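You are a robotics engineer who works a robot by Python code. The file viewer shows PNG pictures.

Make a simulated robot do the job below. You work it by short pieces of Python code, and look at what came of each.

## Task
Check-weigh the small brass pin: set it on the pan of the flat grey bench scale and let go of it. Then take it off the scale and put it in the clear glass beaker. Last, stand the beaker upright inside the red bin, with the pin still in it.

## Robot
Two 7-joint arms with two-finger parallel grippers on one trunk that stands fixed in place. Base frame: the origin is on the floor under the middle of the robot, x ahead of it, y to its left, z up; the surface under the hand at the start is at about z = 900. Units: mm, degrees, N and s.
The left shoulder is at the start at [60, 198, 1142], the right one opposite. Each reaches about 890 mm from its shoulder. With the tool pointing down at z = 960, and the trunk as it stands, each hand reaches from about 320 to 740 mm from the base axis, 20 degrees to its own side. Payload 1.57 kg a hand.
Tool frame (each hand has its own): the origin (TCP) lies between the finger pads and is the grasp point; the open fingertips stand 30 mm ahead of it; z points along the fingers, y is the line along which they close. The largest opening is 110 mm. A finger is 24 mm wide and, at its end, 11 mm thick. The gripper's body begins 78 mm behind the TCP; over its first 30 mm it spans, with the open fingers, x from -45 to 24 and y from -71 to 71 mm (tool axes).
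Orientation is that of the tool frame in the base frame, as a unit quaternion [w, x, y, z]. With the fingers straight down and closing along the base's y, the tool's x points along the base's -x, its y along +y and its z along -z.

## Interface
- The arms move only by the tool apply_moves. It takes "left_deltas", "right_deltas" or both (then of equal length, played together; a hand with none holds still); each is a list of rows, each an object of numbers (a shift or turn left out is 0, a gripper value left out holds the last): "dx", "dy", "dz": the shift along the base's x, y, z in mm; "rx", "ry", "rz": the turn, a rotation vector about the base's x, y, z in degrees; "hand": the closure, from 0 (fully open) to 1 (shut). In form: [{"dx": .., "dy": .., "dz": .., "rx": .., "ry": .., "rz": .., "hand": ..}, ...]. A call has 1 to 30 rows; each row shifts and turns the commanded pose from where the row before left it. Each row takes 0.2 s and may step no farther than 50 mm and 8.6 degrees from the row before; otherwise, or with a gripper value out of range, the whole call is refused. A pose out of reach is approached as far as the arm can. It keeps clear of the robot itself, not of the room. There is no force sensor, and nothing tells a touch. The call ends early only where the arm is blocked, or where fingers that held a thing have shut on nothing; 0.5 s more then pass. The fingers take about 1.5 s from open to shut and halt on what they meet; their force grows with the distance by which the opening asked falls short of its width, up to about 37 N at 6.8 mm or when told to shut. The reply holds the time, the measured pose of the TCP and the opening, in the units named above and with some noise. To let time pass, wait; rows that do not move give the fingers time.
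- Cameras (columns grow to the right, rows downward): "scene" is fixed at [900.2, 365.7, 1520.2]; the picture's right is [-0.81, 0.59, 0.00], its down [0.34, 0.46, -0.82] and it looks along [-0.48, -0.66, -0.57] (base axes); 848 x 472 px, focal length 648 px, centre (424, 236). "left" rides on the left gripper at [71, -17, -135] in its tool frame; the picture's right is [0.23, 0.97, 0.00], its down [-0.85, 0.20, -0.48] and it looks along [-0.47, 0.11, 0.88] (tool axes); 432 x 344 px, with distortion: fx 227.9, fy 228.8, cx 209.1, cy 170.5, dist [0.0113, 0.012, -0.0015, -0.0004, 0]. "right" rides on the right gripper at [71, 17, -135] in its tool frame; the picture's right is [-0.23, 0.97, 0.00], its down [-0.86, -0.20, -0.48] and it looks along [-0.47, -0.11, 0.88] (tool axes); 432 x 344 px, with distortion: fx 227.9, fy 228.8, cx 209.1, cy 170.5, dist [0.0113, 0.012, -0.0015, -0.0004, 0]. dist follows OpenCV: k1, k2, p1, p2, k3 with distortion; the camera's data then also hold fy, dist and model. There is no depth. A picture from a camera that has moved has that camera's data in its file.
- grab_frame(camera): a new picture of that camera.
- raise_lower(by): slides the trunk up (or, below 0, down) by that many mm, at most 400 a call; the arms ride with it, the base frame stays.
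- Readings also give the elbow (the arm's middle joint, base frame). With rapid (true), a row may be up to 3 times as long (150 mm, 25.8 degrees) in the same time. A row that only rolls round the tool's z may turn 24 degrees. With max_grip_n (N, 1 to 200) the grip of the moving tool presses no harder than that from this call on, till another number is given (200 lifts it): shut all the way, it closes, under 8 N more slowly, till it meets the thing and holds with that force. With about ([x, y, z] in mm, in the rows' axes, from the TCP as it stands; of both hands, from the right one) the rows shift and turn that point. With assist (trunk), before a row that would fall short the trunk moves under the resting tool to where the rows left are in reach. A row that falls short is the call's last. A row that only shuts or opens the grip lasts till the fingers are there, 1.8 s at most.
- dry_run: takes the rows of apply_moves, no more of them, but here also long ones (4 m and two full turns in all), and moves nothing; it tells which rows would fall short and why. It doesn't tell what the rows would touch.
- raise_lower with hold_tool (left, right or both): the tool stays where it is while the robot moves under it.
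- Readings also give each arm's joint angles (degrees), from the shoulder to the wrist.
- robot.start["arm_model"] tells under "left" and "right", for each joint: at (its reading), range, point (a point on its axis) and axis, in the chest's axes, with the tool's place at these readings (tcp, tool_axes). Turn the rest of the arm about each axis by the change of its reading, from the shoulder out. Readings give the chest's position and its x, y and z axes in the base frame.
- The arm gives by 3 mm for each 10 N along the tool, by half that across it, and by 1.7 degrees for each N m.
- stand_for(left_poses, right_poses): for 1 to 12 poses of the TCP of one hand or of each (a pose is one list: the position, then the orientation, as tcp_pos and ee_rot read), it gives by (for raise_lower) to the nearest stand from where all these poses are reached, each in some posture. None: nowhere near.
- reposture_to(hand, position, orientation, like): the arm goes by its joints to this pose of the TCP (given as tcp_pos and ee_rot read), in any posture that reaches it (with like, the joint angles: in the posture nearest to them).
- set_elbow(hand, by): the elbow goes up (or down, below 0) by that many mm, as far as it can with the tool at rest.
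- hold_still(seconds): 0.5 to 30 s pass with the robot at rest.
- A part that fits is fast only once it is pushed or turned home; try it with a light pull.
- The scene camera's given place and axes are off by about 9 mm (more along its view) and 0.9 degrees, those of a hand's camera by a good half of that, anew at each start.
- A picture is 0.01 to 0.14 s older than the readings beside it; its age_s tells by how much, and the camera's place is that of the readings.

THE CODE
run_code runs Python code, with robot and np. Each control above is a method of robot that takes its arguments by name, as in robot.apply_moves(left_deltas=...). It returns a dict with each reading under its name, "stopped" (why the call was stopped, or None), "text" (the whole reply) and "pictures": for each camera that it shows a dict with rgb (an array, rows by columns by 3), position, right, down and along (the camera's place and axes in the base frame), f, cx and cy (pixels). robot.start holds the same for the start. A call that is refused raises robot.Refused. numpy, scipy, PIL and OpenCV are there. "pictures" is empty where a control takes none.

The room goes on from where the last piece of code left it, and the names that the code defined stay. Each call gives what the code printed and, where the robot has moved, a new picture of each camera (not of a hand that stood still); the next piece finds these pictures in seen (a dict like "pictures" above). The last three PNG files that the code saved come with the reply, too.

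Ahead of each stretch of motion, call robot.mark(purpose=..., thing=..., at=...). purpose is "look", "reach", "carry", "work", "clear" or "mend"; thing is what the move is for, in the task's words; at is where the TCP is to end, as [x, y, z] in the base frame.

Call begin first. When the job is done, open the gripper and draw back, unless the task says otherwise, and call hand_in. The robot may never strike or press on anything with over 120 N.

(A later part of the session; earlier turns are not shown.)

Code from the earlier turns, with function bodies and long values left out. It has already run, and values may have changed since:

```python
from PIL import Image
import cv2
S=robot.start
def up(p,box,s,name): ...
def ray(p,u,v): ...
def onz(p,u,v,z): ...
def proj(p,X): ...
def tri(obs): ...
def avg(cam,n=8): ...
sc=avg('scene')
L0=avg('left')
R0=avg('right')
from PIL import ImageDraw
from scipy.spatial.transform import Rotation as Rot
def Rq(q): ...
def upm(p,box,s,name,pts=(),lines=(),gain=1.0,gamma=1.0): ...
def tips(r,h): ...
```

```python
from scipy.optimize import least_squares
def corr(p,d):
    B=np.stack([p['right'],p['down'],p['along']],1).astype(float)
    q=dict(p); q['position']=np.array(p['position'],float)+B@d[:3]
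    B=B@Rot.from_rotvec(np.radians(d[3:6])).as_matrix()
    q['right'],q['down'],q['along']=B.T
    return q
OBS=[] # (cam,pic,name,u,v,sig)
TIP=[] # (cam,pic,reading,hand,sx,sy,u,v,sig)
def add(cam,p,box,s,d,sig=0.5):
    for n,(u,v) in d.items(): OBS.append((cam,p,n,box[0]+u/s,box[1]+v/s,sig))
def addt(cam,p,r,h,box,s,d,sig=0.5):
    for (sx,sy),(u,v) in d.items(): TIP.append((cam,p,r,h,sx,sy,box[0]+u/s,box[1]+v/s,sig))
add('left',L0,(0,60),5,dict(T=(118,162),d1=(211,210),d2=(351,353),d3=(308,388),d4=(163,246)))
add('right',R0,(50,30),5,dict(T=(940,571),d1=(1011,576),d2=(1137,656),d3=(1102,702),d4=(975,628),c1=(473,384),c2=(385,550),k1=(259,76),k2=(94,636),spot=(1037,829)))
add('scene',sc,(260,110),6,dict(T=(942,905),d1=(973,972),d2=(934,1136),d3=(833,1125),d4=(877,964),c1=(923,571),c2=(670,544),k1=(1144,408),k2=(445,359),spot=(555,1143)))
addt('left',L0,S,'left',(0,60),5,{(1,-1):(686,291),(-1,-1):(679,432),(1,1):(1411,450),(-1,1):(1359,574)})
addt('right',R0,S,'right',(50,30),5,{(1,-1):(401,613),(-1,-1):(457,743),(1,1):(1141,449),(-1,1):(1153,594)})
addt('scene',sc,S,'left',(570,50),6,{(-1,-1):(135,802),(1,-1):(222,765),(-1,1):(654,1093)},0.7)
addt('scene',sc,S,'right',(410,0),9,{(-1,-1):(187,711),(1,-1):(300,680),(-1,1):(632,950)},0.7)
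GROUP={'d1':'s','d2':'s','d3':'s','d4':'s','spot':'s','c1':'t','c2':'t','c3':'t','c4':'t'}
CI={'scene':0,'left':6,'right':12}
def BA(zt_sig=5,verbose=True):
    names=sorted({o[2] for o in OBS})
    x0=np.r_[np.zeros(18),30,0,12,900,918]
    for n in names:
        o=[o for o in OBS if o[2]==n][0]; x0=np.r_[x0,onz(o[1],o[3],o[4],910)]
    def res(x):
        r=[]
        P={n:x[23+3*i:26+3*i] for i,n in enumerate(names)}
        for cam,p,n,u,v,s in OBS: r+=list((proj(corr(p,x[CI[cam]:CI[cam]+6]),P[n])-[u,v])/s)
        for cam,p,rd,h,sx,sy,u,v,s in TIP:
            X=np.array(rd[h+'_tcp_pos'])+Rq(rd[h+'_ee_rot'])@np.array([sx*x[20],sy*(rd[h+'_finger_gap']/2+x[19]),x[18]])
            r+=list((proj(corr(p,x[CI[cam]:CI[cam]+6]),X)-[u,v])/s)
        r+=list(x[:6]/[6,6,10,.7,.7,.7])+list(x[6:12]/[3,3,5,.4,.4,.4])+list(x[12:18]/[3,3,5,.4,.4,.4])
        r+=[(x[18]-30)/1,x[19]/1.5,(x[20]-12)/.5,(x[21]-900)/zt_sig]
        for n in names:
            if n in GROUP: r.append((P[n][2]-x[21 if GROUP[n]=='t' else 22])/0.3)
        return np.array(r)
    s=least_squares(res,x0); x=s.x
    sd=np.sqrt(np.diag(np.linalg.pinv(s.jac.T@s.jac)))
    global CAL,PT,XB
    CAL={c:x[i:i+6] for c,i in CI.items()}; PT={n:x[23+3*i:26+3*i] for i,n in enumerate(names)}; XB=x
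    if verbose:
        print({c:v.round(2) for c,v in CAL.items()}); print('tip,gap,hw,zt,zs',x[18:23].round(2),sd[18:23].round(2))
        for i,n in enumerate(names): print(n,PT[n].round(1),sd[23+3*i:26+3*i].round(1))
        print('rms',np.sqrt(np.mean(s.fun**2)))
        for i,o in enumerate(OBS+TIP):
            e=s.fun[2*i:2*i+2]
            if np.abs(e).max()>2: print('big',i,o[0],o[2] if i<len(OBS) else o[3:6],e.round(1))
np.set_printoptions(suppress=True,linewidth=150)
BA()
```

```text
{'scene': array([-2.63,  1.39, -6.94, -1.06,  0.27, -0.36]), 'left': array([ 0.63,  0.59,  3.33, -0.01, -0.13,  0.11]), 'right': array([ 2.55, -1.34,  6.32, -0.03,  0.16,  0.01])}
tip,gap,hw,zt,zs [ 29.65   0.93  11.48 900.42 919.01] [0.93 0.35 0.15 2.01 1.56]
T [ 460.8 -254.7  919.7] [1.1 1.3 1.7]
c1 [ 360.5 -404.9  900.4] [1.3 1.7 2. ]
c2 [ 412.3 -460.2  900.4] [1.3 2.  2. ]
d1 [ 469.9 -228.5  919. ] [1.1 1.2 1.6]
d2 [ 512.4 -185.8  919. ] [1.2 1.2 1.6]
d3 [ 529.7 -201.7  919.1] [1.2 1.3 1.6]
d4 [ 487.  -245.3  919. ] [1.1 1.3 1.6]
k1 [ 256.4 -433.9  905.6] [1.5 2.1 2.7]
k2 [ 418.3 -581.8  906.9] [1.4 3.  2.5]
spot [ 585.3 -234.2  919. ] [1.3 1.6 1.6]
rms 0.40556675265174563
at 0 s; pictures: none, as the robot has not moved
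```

```python
scc=corr(sc,CAL['scene'])
zt=900.3
# beaker
rim=[(320+u/10,300+v/10) for u,v in [(157,405),(185,312),(290,208),(470,161),(620,192),(722,282),(761,385),(745,462),(660,545),(185,502)]]
base=[(320+u/10,300+v/10) for u,v in [(480,1165),(330,1130),(640,1130),(735,1050),(765,950),(245,1050)]]
def f(x):
    r=[np.linalg.norm(onz(scc,u,v,x[2])[:2]-x[:2])-x[3] for u,v in rim]
    r+=[np.linalg.norm(onz(scc,u,v,zt)[:2]-x[:2])-x[4] for u,v in base]
    return r
s=least_squares(f,[635,-116,990,36,35]);print('beaker',s.x.round(1),s.fun.round(1)); BK=s.x
print('spout',onz(scc,320+41,300+63,BK[2]))
print('pin base centre',onz(scc,417+490/24,310+580/24,zt))
pb=onz(scc,417+490/24,310+580/24,zt)
for z in range(910,922,2): print(z,(proj(scc,[pb[0],pb[1],z])-[417,310])*24)
print('mm/px',np.linalg.norm(pb-scc['position'])/648)
def top(p,z,name,x0=400,x1=850,y0=-420,y1=0,s=2.5):
    xs=np.arange(x1,x0,-1/s);ys=np.arange(y1,y0,-1/s)
    X,Y=np.meshgrid(xs,ys,indexing='ij');P=np.stack([X,Y,np.full_like(X,z)],-1)-p['position']
    a=P@p['along'];x=P@p['right']/a;y=P@p['down']/a
    if 'dist' in p:
        k1,k2,p1,p2,k3=p['dist'];r2=x*x+y*y;g=1+k1*r2+k2*r2*r2
        x,y=x*g+2*p1*x*y+p2*(r2+2*x*x),y*g+p1*(r2+2*y*y)+2*p2*x*y
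    im=cv2.remap(np.asarray(p['rgb']).astype(np.uint8),(p['cx']+p['f']*x-.5).astype(np.float32),(p['cy']+p.get('fy',p['f'])*y-.5).astype(np.float32),cv2.INTER_CUBIC)
    im=Image.fromarray(im);d=ImageDraw.Draw(im)
    st=50 if s<5 else 10
    for x in range(x0,x1,st):
        for y in range(-(-y0//st)*st,y1,st):
            u,v=(y1-y)*s,(x1-x)*s; d.line([u-4,v,u+4,v],fill=(0,0,255));d.line([u,v-4,u,v+4],fill=(0,0,255))
            if x%(2*st)==0 and y%(2*st)==0:d.text((u+3,v+3),f'{x},{y}',fill=(0,0,255))
    im.save(name)
top(scc,919,'a.png')
for z in (960,970,980):
    print(z,[onz(scc,140+u/6,260+v/6,z).round(0) for u,v in [(340,120),(1060,205),(865,610),(90,510)]])
print('bin base',[onz(scc,140+u/6,260+v/6,900).round(0) for u,v in [(315,695),(800,758),(870,765),(460,400)]])
top(scc,970,'b.png')
```

```text
beaker [647.  -92.8 997.4  34.6  33.1] [-0.5 -0.7  0.5  1.1  0.1 -1.6 -0.4  0.6  0.4  0.4 -0.4 -0.2  0.3  0.5 -0.2 -0. ]
spout [671.68131812 -63.29778832 997.35804703]
pin base centre [ 517.08102229 -127.84606658  900.3       ]
910 [493.72242929 455.34952453]
912 [494.44031919 429.4248811 ]
914 [495.16015336 403.43002579]
916 [495.8819397  377.36467298]
918 [496.60568617 351.2285355 ]
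920 [497.33140076 325.02132461]
mm/px 1.3685201913980223
960 [array([ 756., -350.,  960.]), array([ 639., -231.,  960.]), array([ 727., -148.,  960.]), array([ 840., -262.,  960.])]
970 [array([ 759., -337.,  970.]), array([ 644., -221.,  970.]), array([ 730., -139.,  970.]), array([ 841., -250.,  970.])]
980 [array([ 762., -325.,  980.]), array([ 648., -210.,  980.]), array([ 733., -129.,  980.]), array([ 842., -239.,  980.])]
bin base [array([ 812., -248.,  900.]), array([ 737., -173.,  900.]), array([ 726., -163.,  900.]), array([ 754., -315.,  900.])]
at 0 s; pictures: a.png, b.png
```

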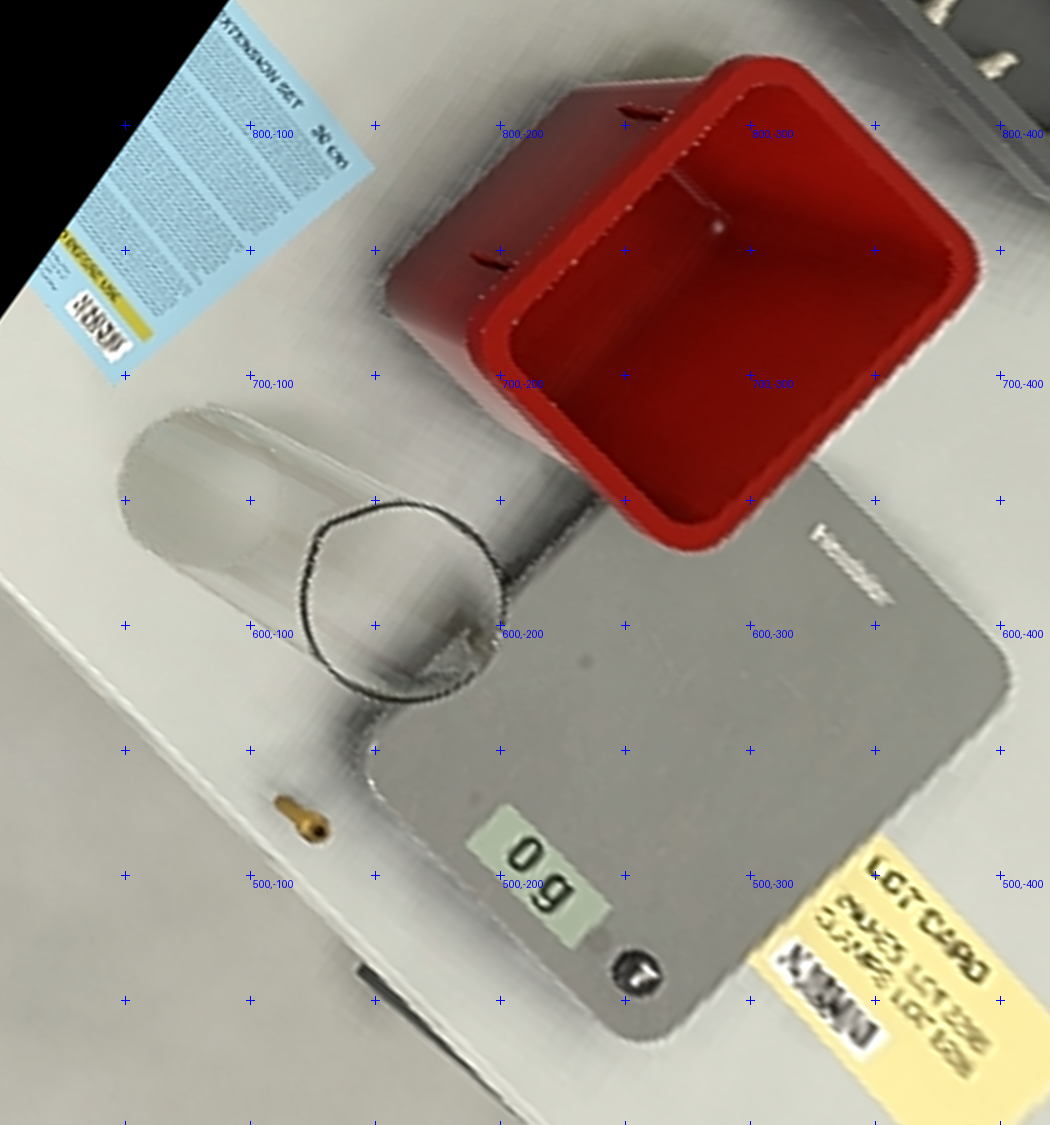

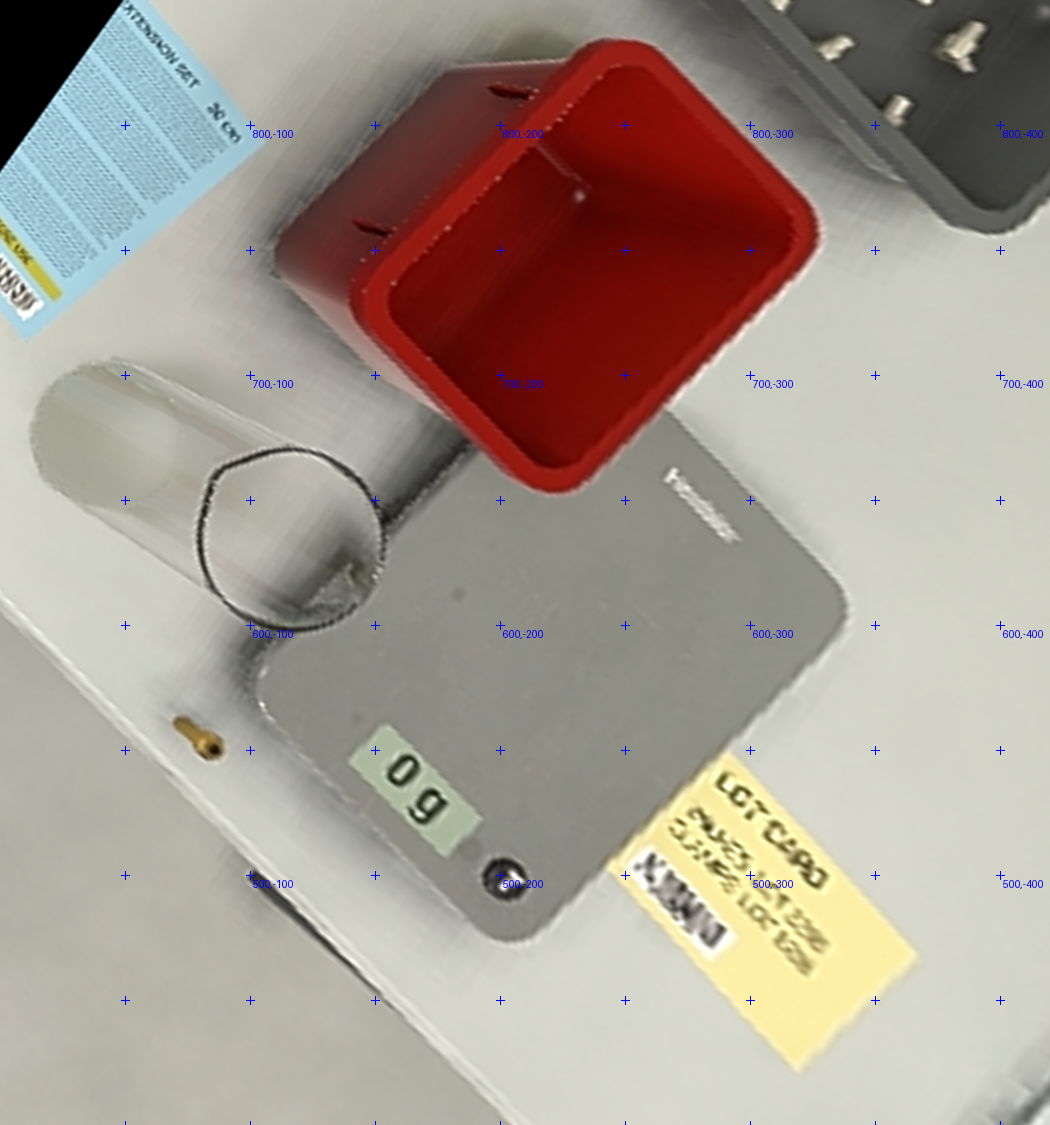

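```python
R_DOWN=np.diag([-1.,1,-1])
def ori(yaw,tilt=0,tdir=None):
    # yaw about z; fingers lean outward by tilt toward azimuth tdir (default: yaw)
    if tdir is None: tdir=yaw
    ax=np.array([np.sin(np.radians(tdir)),-np.cos(np.radians(tdir)),0])
    return Rot.from_rotvec(ax*np.radians(tilt)).as_matrix()@Rot.from_euler('z',yaw,degrees=True).as_matrix()@R_DOWN
def quat(R):
    q=Rot.from_matrix(R).as_quat();return [q[3],q[0],q[1],q[2]]
g=robot.grab_frame(camera='right'); print({k:v for k,v in g.items() if k not in('pictures',)})
CMD=[np.array([360.,-290,1185]),ori(0)]
def row(p0,R0_,p1,R1,h=None):
    d=np.array(p1)-p0; r=np.degrees(Rot.from_matrix(R1@R0_.T).as_rotvec())
    o=dict(zip(['dx','dy','dz','rx','ry','rz'],[float(a) for a in np.r_[d,r]]))
    if h is not None:o['hand']=float(h)
    return o
W=[([517,-128,990],ori(-40)),([517,-128,935],ori(-40)),([517,-128,980],ori(-40)),([572,-277,980],ori(-20)),([572,-277,953],ori(-20)),([590,-230,1040],ori(-10,2)),([647,-93,1045],ori(15,4)),([647,-93,1000],ori(15,2)),([647,-93,938],ori(15)),([647,-93,1000],ori(15,2)),([647,-93,1045],ori(15,4)),([647,-93,985],ori(15,22)),([647,-93,1075],ori(15,22)),([744,-237,1075],ori(15,22)),([744,-237,988],ori(15,22))]
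rows=[];a=CMD
for w in W: rows.append(row(a[0],a[1],*w)); a=[np.array(w[0],float),w[1]]
print(robot.dry_run(right_deltas=rows)['text'])
```

```text
{'stopped': None, 'text': 'taken', 'taken': ''}
every row is in reach
at 0 s; pictures: scene
```

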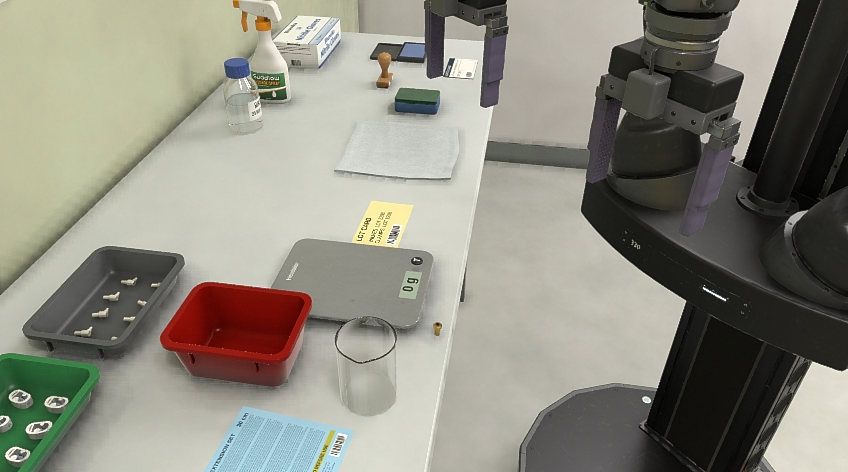

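```python
from scipy.spatial.transform import Slerp
HAND=[0.]
def plan(p1,R1=None,gap=None,via=(),vmax=35,wmax=6,nmin=2,hspan=(0,1),rspan=(0,1)):
    # Bezier path (via = control points) with an eased speed
    from math import comb
    p0,Ra=CMD; R1=Ra if R1 is None else R1
    C=np.array([p0,*via,p1],float);m=len(C)-1
    t=np.linspace(0,1,400); P=sum(comb(m,i)*((1-t)**(m-i)*t**i)[:,None]*C[i] for i in range(m+1))
    L=np.r_[0,np.cumsum(np.linalg.norm(np.diff(P,axis=0),axis=1))]+t*1e-6
    sl=Slerp([0,1],Rot.from_matrix([Ra,R1]))
    h1=HAND[0] if gap is None else 1-gap/110
    for n in range(nmin,31):
        w=np.minimum(1,np.minimum(np.arange(n)+.7,n-np.arange(n)-.4)/2.2); s=np.cumsum(w)/w.sum()
        rows=[];poses=[];a=(p0,Ra)
        for si in s:
            p=np.array([np.interp(si*L[-1],L,P[:,k]) for k in range(3)])
            R=sl(np.clip((si-rspan[0])/(rspan[1]-rspan[0]),0,1)).as_matrix()
            h=None if gap is None else HAND[0]+(h1-HAND[0])*np.clip((si-hspan[0])/(hspan[1]-hspan[0]),0,1)
            rows.append(row(a[0],a[1],p,R,h));a=(p,R);poses.append(a)
        if max(np.linalg.norm([r['dx'],r['dy'],r['dz']]) for r in rows)<=vmax and max(np.linalg.norm([r['rx'],r['ry'],r['rz']]) for r in rows)<=wmax:break
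    return rows,poses,h1
def play(rows,poses,h1,**kw):
    r=robot.apply_moves(right_deltas=rows,**kw)
    CMD[0],CMD[1]=poses[-1];HAND[0]=h1
    print('stopped',r['stopped'],'cmd',CMD[0].round(1));print(r['text']);return r
def go(*a,kw={},**k): return play(*plan(*a,**k),**kw)
robot.mark(purpose='reach',thing='small brass pin',at=[517,-128,935])
r1=go([517,-128,985],ori(-40),gap=40,via=[[517,-128,1080]],hspan=(0,.8))
R1=avg('right');sc1=avg('scene')
pin=np.array([517.1,-127.8,900.3])
upm(corr(R1,CAL['right']),(0,0,432,260),4,'a.png',tips(r1,'right')+[pin,pin+[0,0,18.5]]+[PT[n] for n in('T','d1','d2','d3','d4')])
upm(corr(sc1,CAL['scene']),(380,200,500,350),8,'b.png',tips(r1,'right'),gamma=.8)
```

```text
stopped None cmd [ 517. -128.  985.]
time_s: 3.6
left_tcp_pos: [389.4, 45.8, 1185.3]
left_ee_rot: [0.001, -0.001, 1.0, -0.001]
left_finger_gap: 109.7
left_joint angles: [-74.2, 10.6, -42.1, 102.0, -10.0, 80.9, 34.5]
left_elbow: [106.1, 235.1, 1452.7]
right_tcp_pos: [514.3, -129.5, 983.5]
right_ee_rot: [0.0, 0.344, 0.939, 0.002]
right_finger_gap: 40.0
right_joint angles: [21.1, 37.3, 42.3, 100.8, -48.3, 66.2, 83.1]
right_elbow: [262.8, -330.1, 1336.5]
right joints allow a turn about the tool's z of: [100.0, -260.0]
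trunk travel left (down, up): [-590.0, 0.0]
chest position: [1.5, 0.7, 1143.4]
chest axes: [[1.0, 0.0, -0.0015], [0.0, 1.0, 0.0003], [0.0015, -0.0003, 1.0]]
at 4 s; pictures: scene, right, a.png, b.png
```

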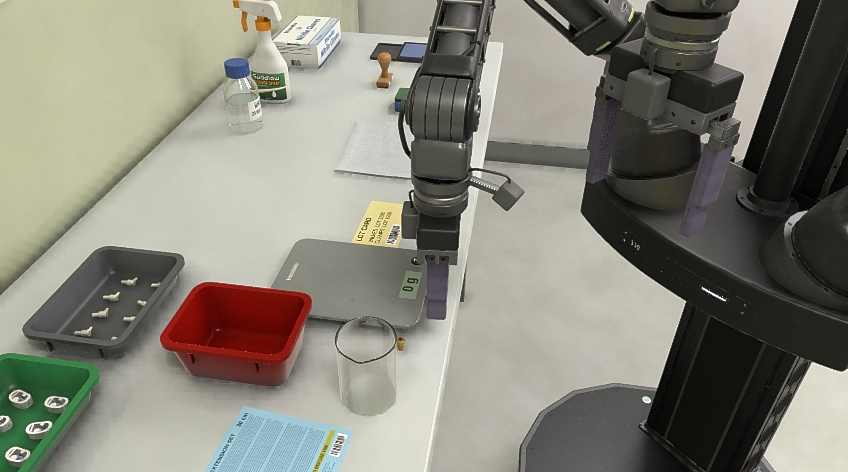

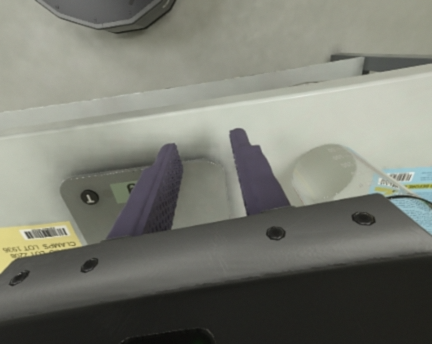

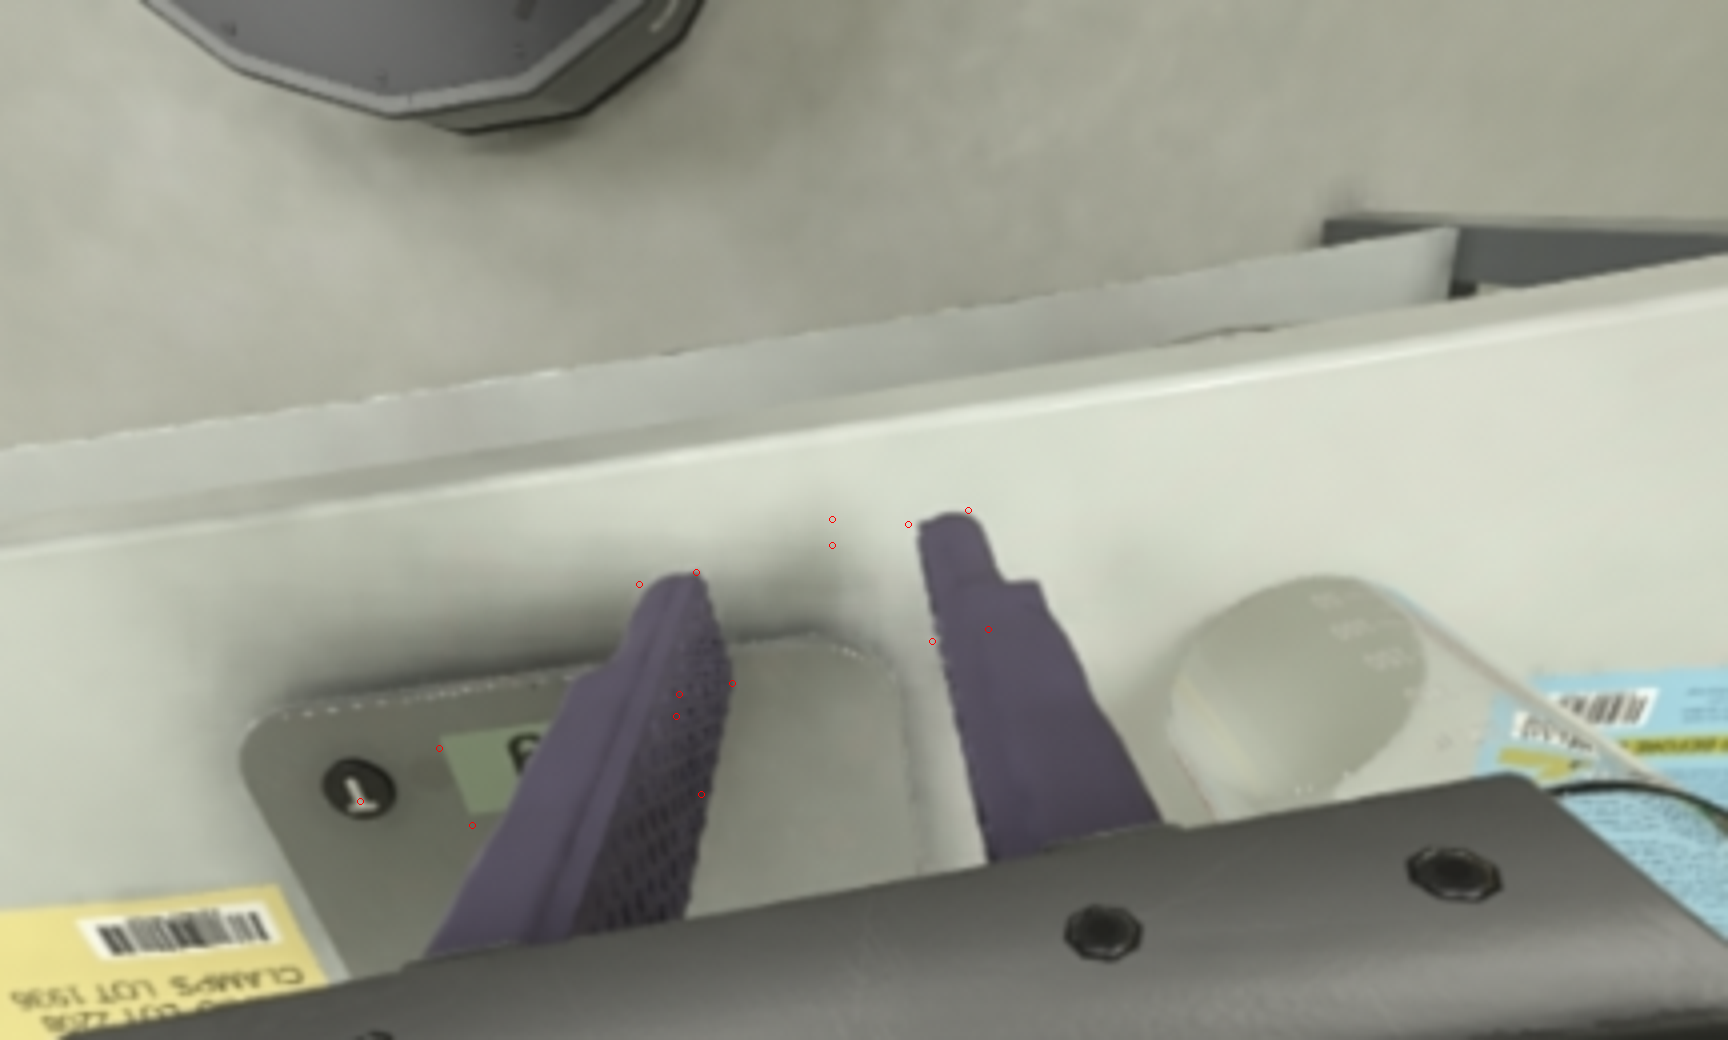

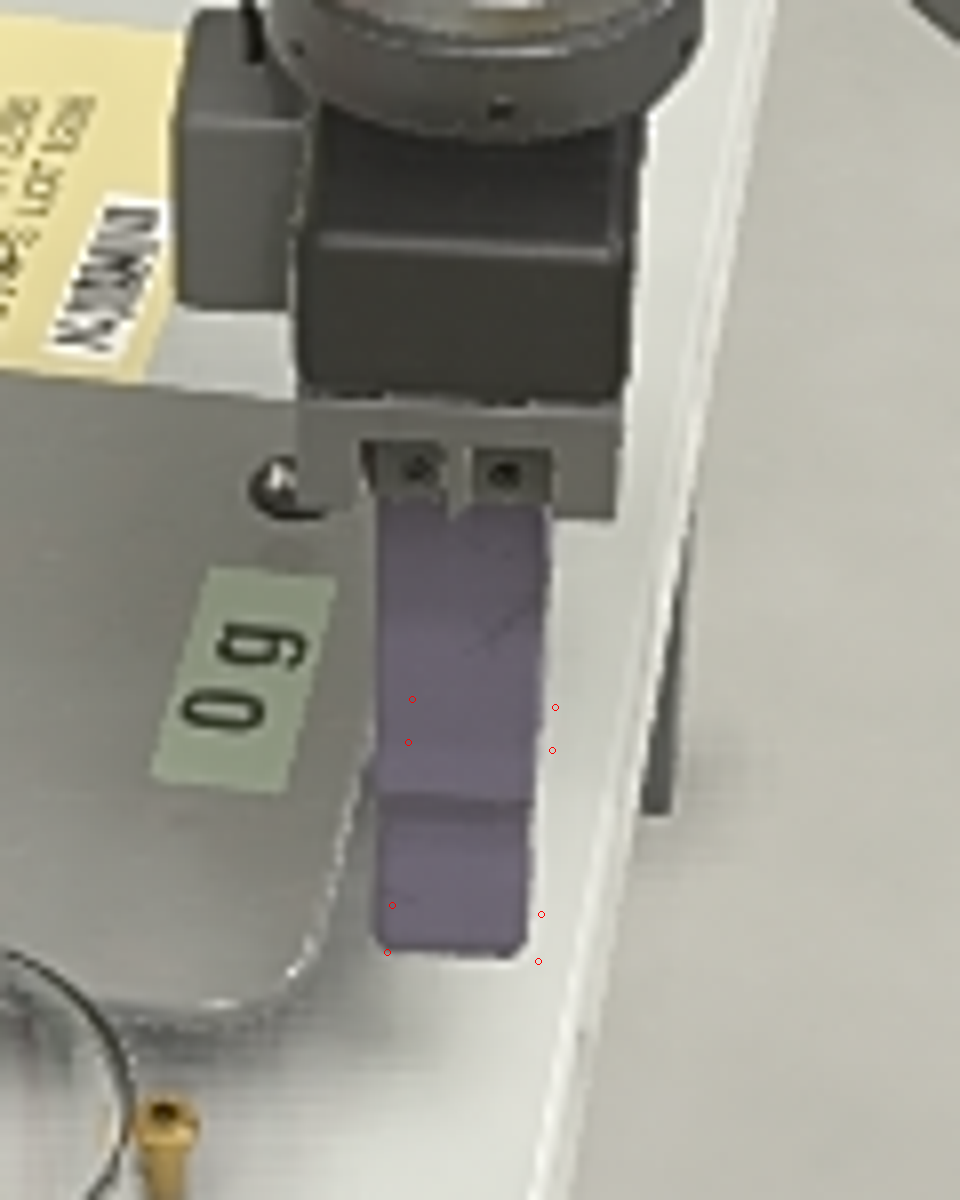

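```python
sc1=avg('scene');R1=avg('right')
print(R1['position'],r1['pictures']['right']['position'])
up(sc1,(380,325,420,360),24,'a.png')
scc=corr(sc1,CAL['scene'])
print(onz(scc,400.5,348.5,900.3))
top(scc,919,'b.png')
d=np.abs(sc1['rgb']-sc['rgb']).max(2);Image.fromarray(np.clip(d*4,0,255).astype(np.uint8)).resize((1696,944)).save('c.png')
```

```text
Traceback (most recent call last):
  File "code9", line 3, in <module>
    print(R1['position'],r1['pictures']['right']['position'])
                         ~~~~~~~~~~~~~~^^^^^^^^^
KeyError: 'right'
at 4 s; pictures: none, as the robot has not moved
```

```python
print(R1['position'],r1['pictures'].keys(),seen['right']['position'])
up(sc1,(380,325,420,360),24,'a.png')
scc=corr(sc1,CAL['scene'])
print(onz(scc,400.5,348.5,900.3))
top(scc,919,'b.png')
d=np.abs(sc1['rgb']-sc['rgb']).max(2);Image.fromarray(np.clip(d*4,0,255).astype(np.uint8)).resize((1696,944)).save('c.png')
for i in range(5):
    p=robot.grab_frame(camera='right')['pictures']['right'];print(p['position'],p['along'])
```

```text
[ 472.   -71.9 1117.9] dict_keys([]) [ 472.   -71.9 1117.9]
[ 572.67580886 -134.84793522  900.3       ]
[ 472.   -71.9 1117.9] [ 0.285  -0.3799 -0.88  ]
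[ 472.   -71.9 1117.9] [ 0.285  -0.3799 -0.88  ]
[ 472.   -71.9 1117.9] [ 0.285  -0.3799 -0.88  ]
[ 472.   -71.9 1117.9] [ 0.285  -0.3799 -0.88  ]
[ 472.   -71.9 1117.9] [ 0.285  -0.3799 -0.88  ]
at 4 s; pictures: a.png, b.png, c.png
```

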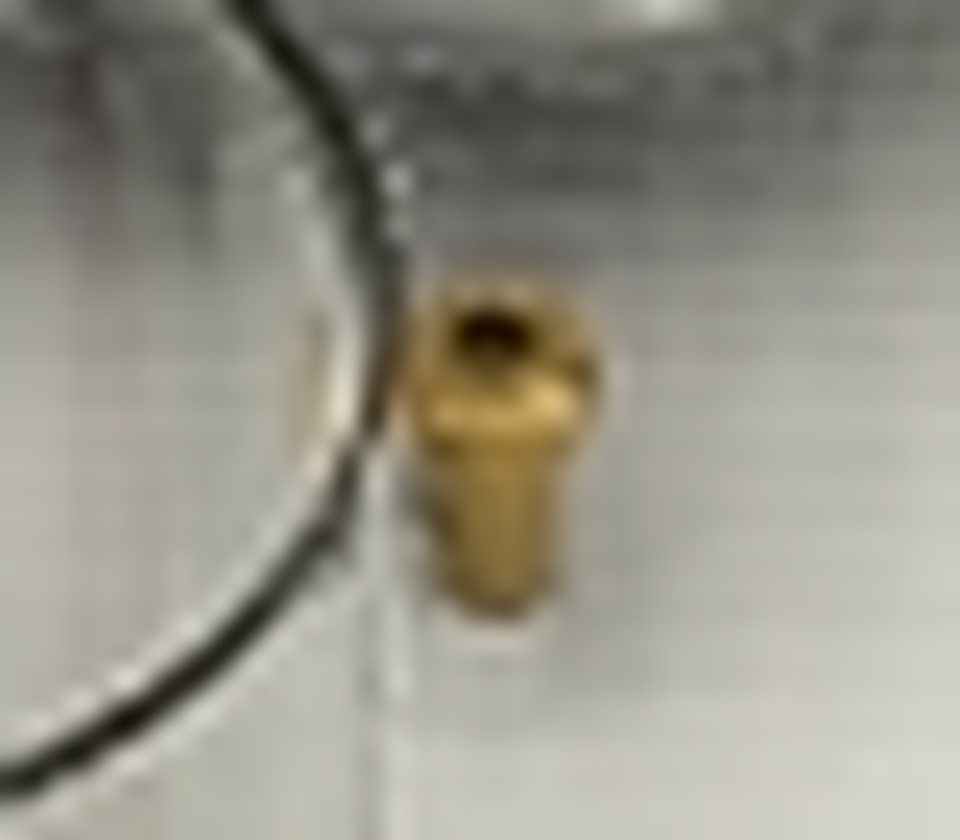

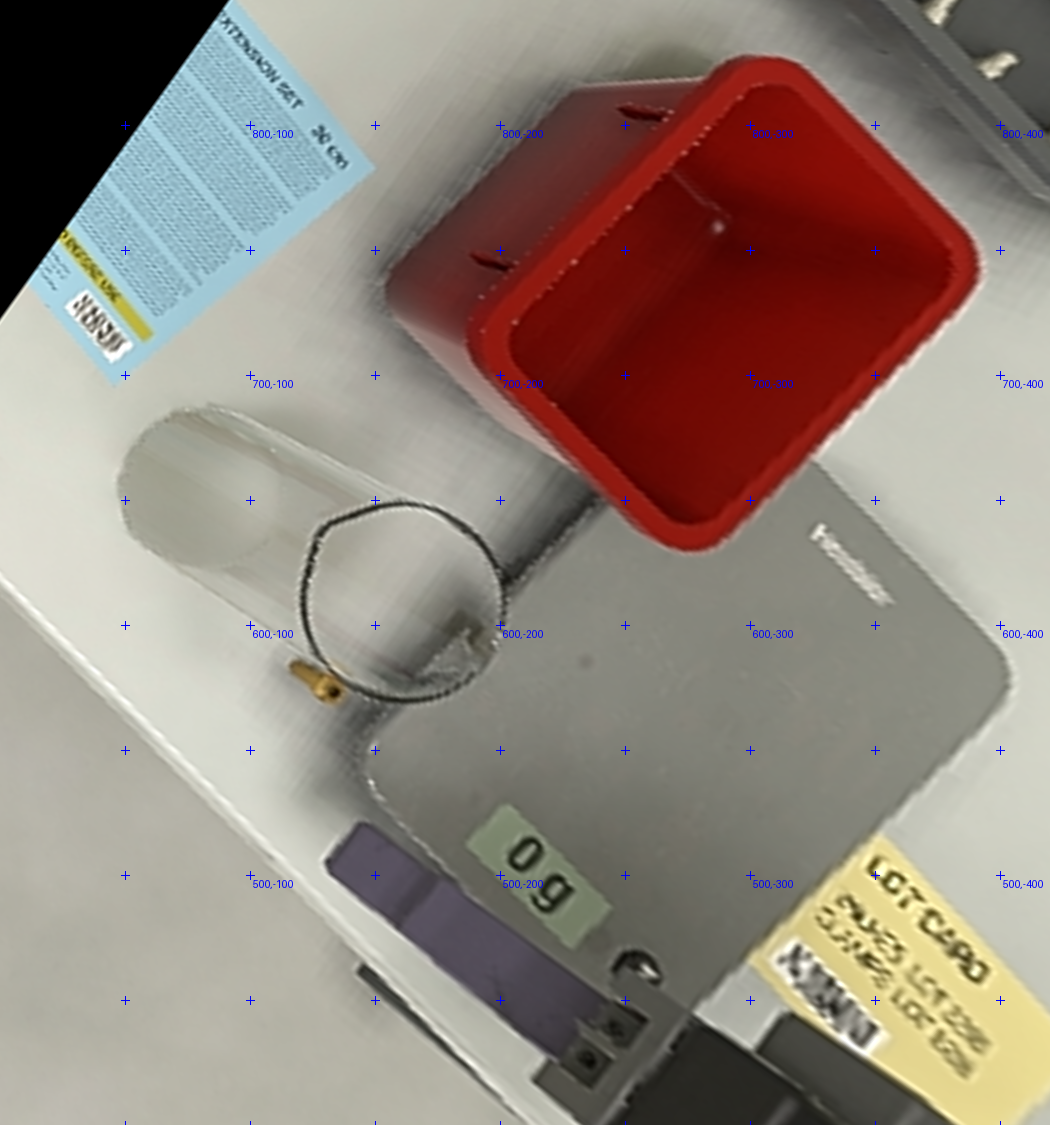

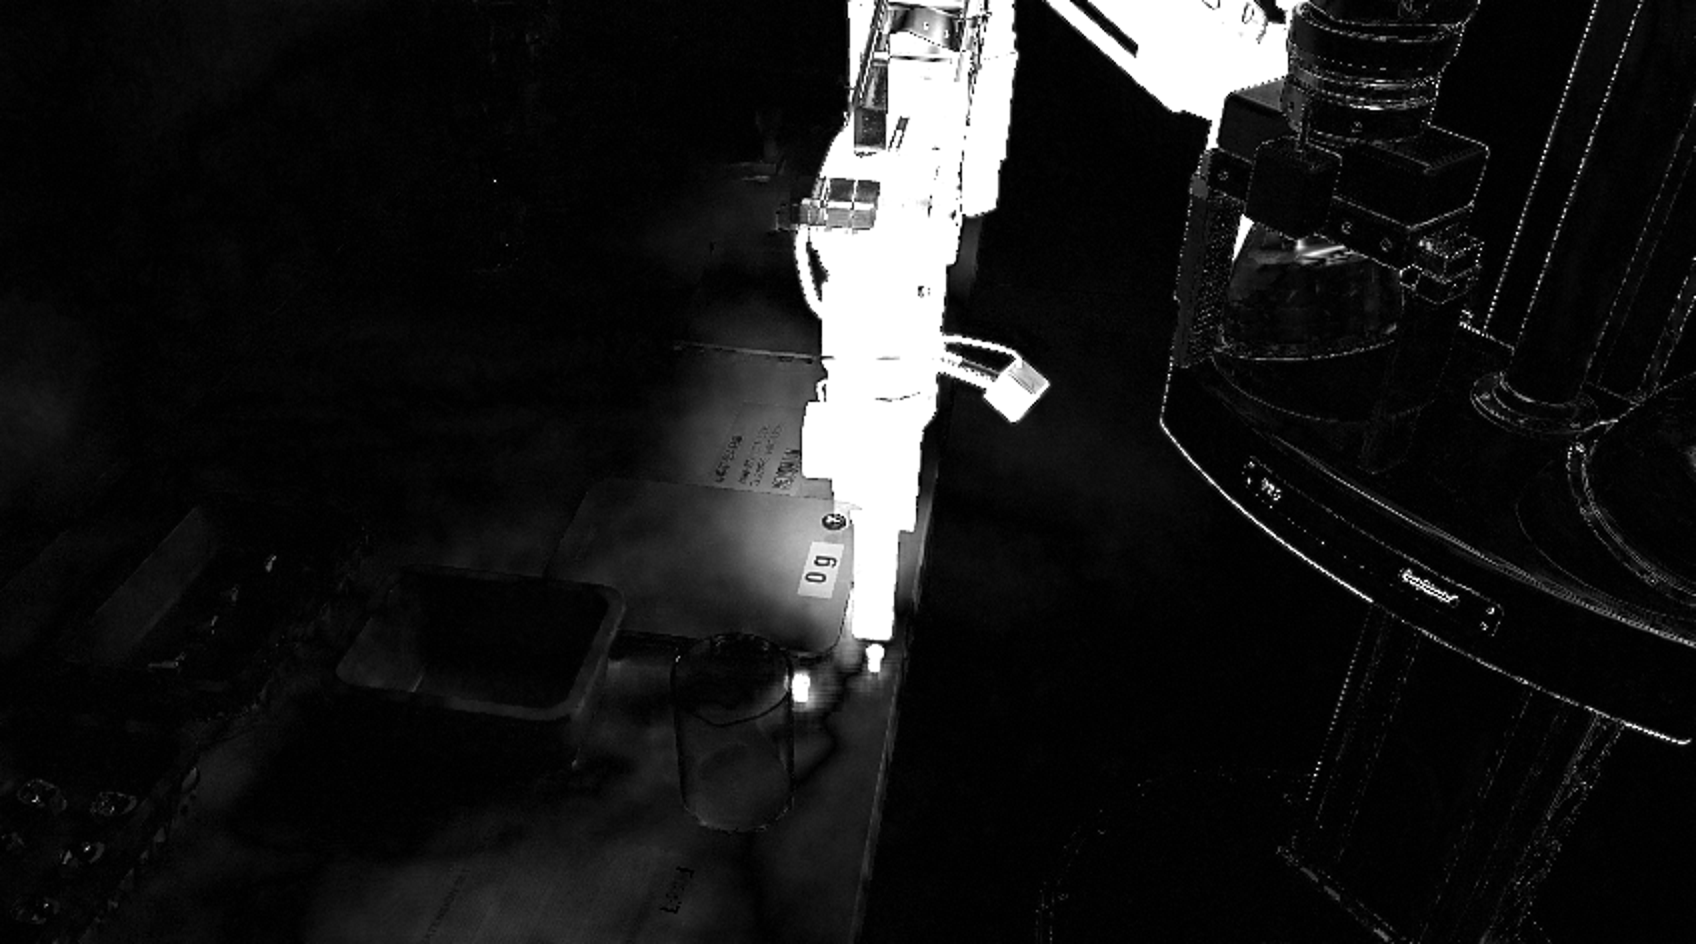

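```python
add('right',R1,(0,0),4,dict(T=(359,789),d1=(440,735),d4=(472,814),c3=(279,885)))
add('right',R0,(50,30),5,dict(c3=(770,571)))
addt('right',R1,r1,'right',(0,0),4,{(1,-1):(701,572),(-1,-1):(734,682),(1,1):(917,524)})
BA()
scc=corr(sc1,CAL['scene']);zt=XB[21]
pin=onz(scc,380+497/24,325+578/24,zt);print('pin',pin)
Rc=corr(R1,CAL['right'])
print('scale side',[onz(Rc,u/4,v/4,XB[22]).round(1) for u,v in[(902,720),(920,860)]],[onz(scc,320+u/10,300+v/10,XB[22]).round(1) for u,v in[(10,172),(250,200),(760,262)]])
s=least_squares(f,[635,-116,990,36,35]);print('beaker',s.x.round(1))
W=[([573,-135,965],ori(45)),([573,-135,935],ori(45)),([573,-135,980],ori(45)),([572,-277,980],ori(45)),([572,-277,953],ori(45)),([590,-230,1040],ori(45,2,10)),([647,-93,1045],ori(35,4,10)),([647,-93,1000],ori(35,2,10)),([647,-93,938],ori(35)),([647,-93,1000],ori(35,2,10)),([647,-93,1045],ori(35,4,10)),([647,-93,985],ori(25,22)),([647,-93,1075],ori(25,22)),([744,-237,1075],ori(20,22)),([744,-237,988],ori(20,22))]
def dry(W):
    rows=[];a=CMD
    for w in W: rows.append(row(a[0],a[1],*w)); a=[np.array(w[0],float),w[1]]
    print(robot.dry_run(right_deltas=rows)['text'])
dry(W)
```

```text
{'scene': array([-5.68,  4.79, -7.04, -0.94,  0.55, -0.86]), 'left': array([-0.48,  1.1 ,  4.22,  0.19,  0.2 ,  0.25]), 'right': array([ 0.52,  0.41,  6.15,  0.44,  0.64, -0.09])}
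tip,gap,hw,zt,zs [ 29.59   0.67  11.51 899.19 917.78] [0.93 0.22 0.13 1.54 1.45]
T [ 459.4 -252.4  918.3] [0.6 1.1 1.5]
c1 [ 359.3 -403.5  899.2] [1.1 1.4 1.6]
c2 [ 411.4 -458.2  899.2] [1.1 1.6 1.6]
c3 [ 452.9 -315.7  899.1] [0.9 1.4 1.5]
d1 [ 468.6 -226.1  917.8] [0.6 1.  1.5]
d2 [ 511.1 -183.6  917.8] [0.7 1.1 1.5]
d3 [ 528.4 -199.5  917.9] [0.8 1.1 1.5]
d4 [ 485.7 -243.   917.8] [0.6 1.1 1.5]
k1 [ 255.5 -432.6  905.8] [1.4 1.8 2.3]
k2 [ 417.9 -578.9  905.7] [1.3 2.5 2.2]
spot [ 584.3 -231.5  917.7] [0.9 1.4 1.5]
rms 0.6438081237675104
big 34 right ('right', 1, -1) [ 2.1 -1.1]
big 44 right ('right', 1, -1) [-2.2  1. ]
pin [ 571.69143627 -131.39381743  899.1909178 ]
scale side [array([ 557.8, -154.1,  917.8]), array([ 589.1, -185.2,  917.8])] [array([ 636.6, -226.5,  917.8]), array([ 612.9, -203.4,  917.8]), array([ 563.4, -154.5,  917.8])]
beaker [646.1 -90.7 995.6  34.5  33.4]
every row is in reach
at 4 s; pictures: scene
```

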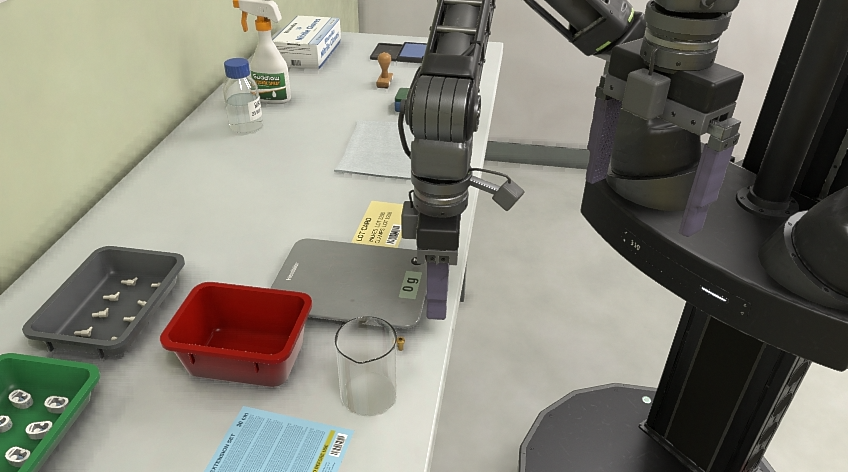

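```python
robot.mark(purpose='reach',thing='small brass pin',at=[572,-131.5,934])
r2=go([574,-130.5,964],ori(45),gap=34,via=[[565,-130,985]],wmax=8.4)
R2=avg('right');sc2=avg('scene')
upm(corr(R2,CAL['right']),(0,0,432,260),4,'a.png',tips(r2,'right')+[pin,pin+[0,0,18.5]]+[PT[n] for n in('T','d1','d2','d3','d4','spot')])
upm(corr(sc2,CAL['scene']),(350,270,450,370),11,'b.png',tips(r2,'right'),gamma=.8)
```

```text
stopped None cmd [ 574.  -130.5  964. ]
time_s: 6.6
left_tcp_pos: [389.5, 45.9, 1185.3]
left_ee_rot: [0.001, -0.001, 1.0, -0.001]
left_finger_gap: 109.7
left_joint angles: [-74.3, 10.5, -42.1, 102.1, -10.1, 80.8, 34.6]
left_elbow: [106.1, 235.1, 1452.7]
right_tcp_pos: [573.0, -130.6, 964.8]
right_ee_rot: [-0.002, -0.384, 0.923, 0.001]
right_finger_gap: 33.7
right_joint angles: [17.3, 47.9, 40.0, 85.5, -51.8, 70.8, -6.3]
right_elbow: [302.4, -311.3, 1300.6]
right joints allow a turn about the tool's z of: [230.0, -170.0]
trunk travel left (down, up): [-590.0, 0.0]
chest position: [1.8, 0.8, 1143.9]
chest axes: [[1.0, 0.0, -0.0017], [0.0, 1.0, 0.0003], [0.0017, -0.0003, 1.0]]
at 7 s; pictures: scene, right, a.png, b.png
```

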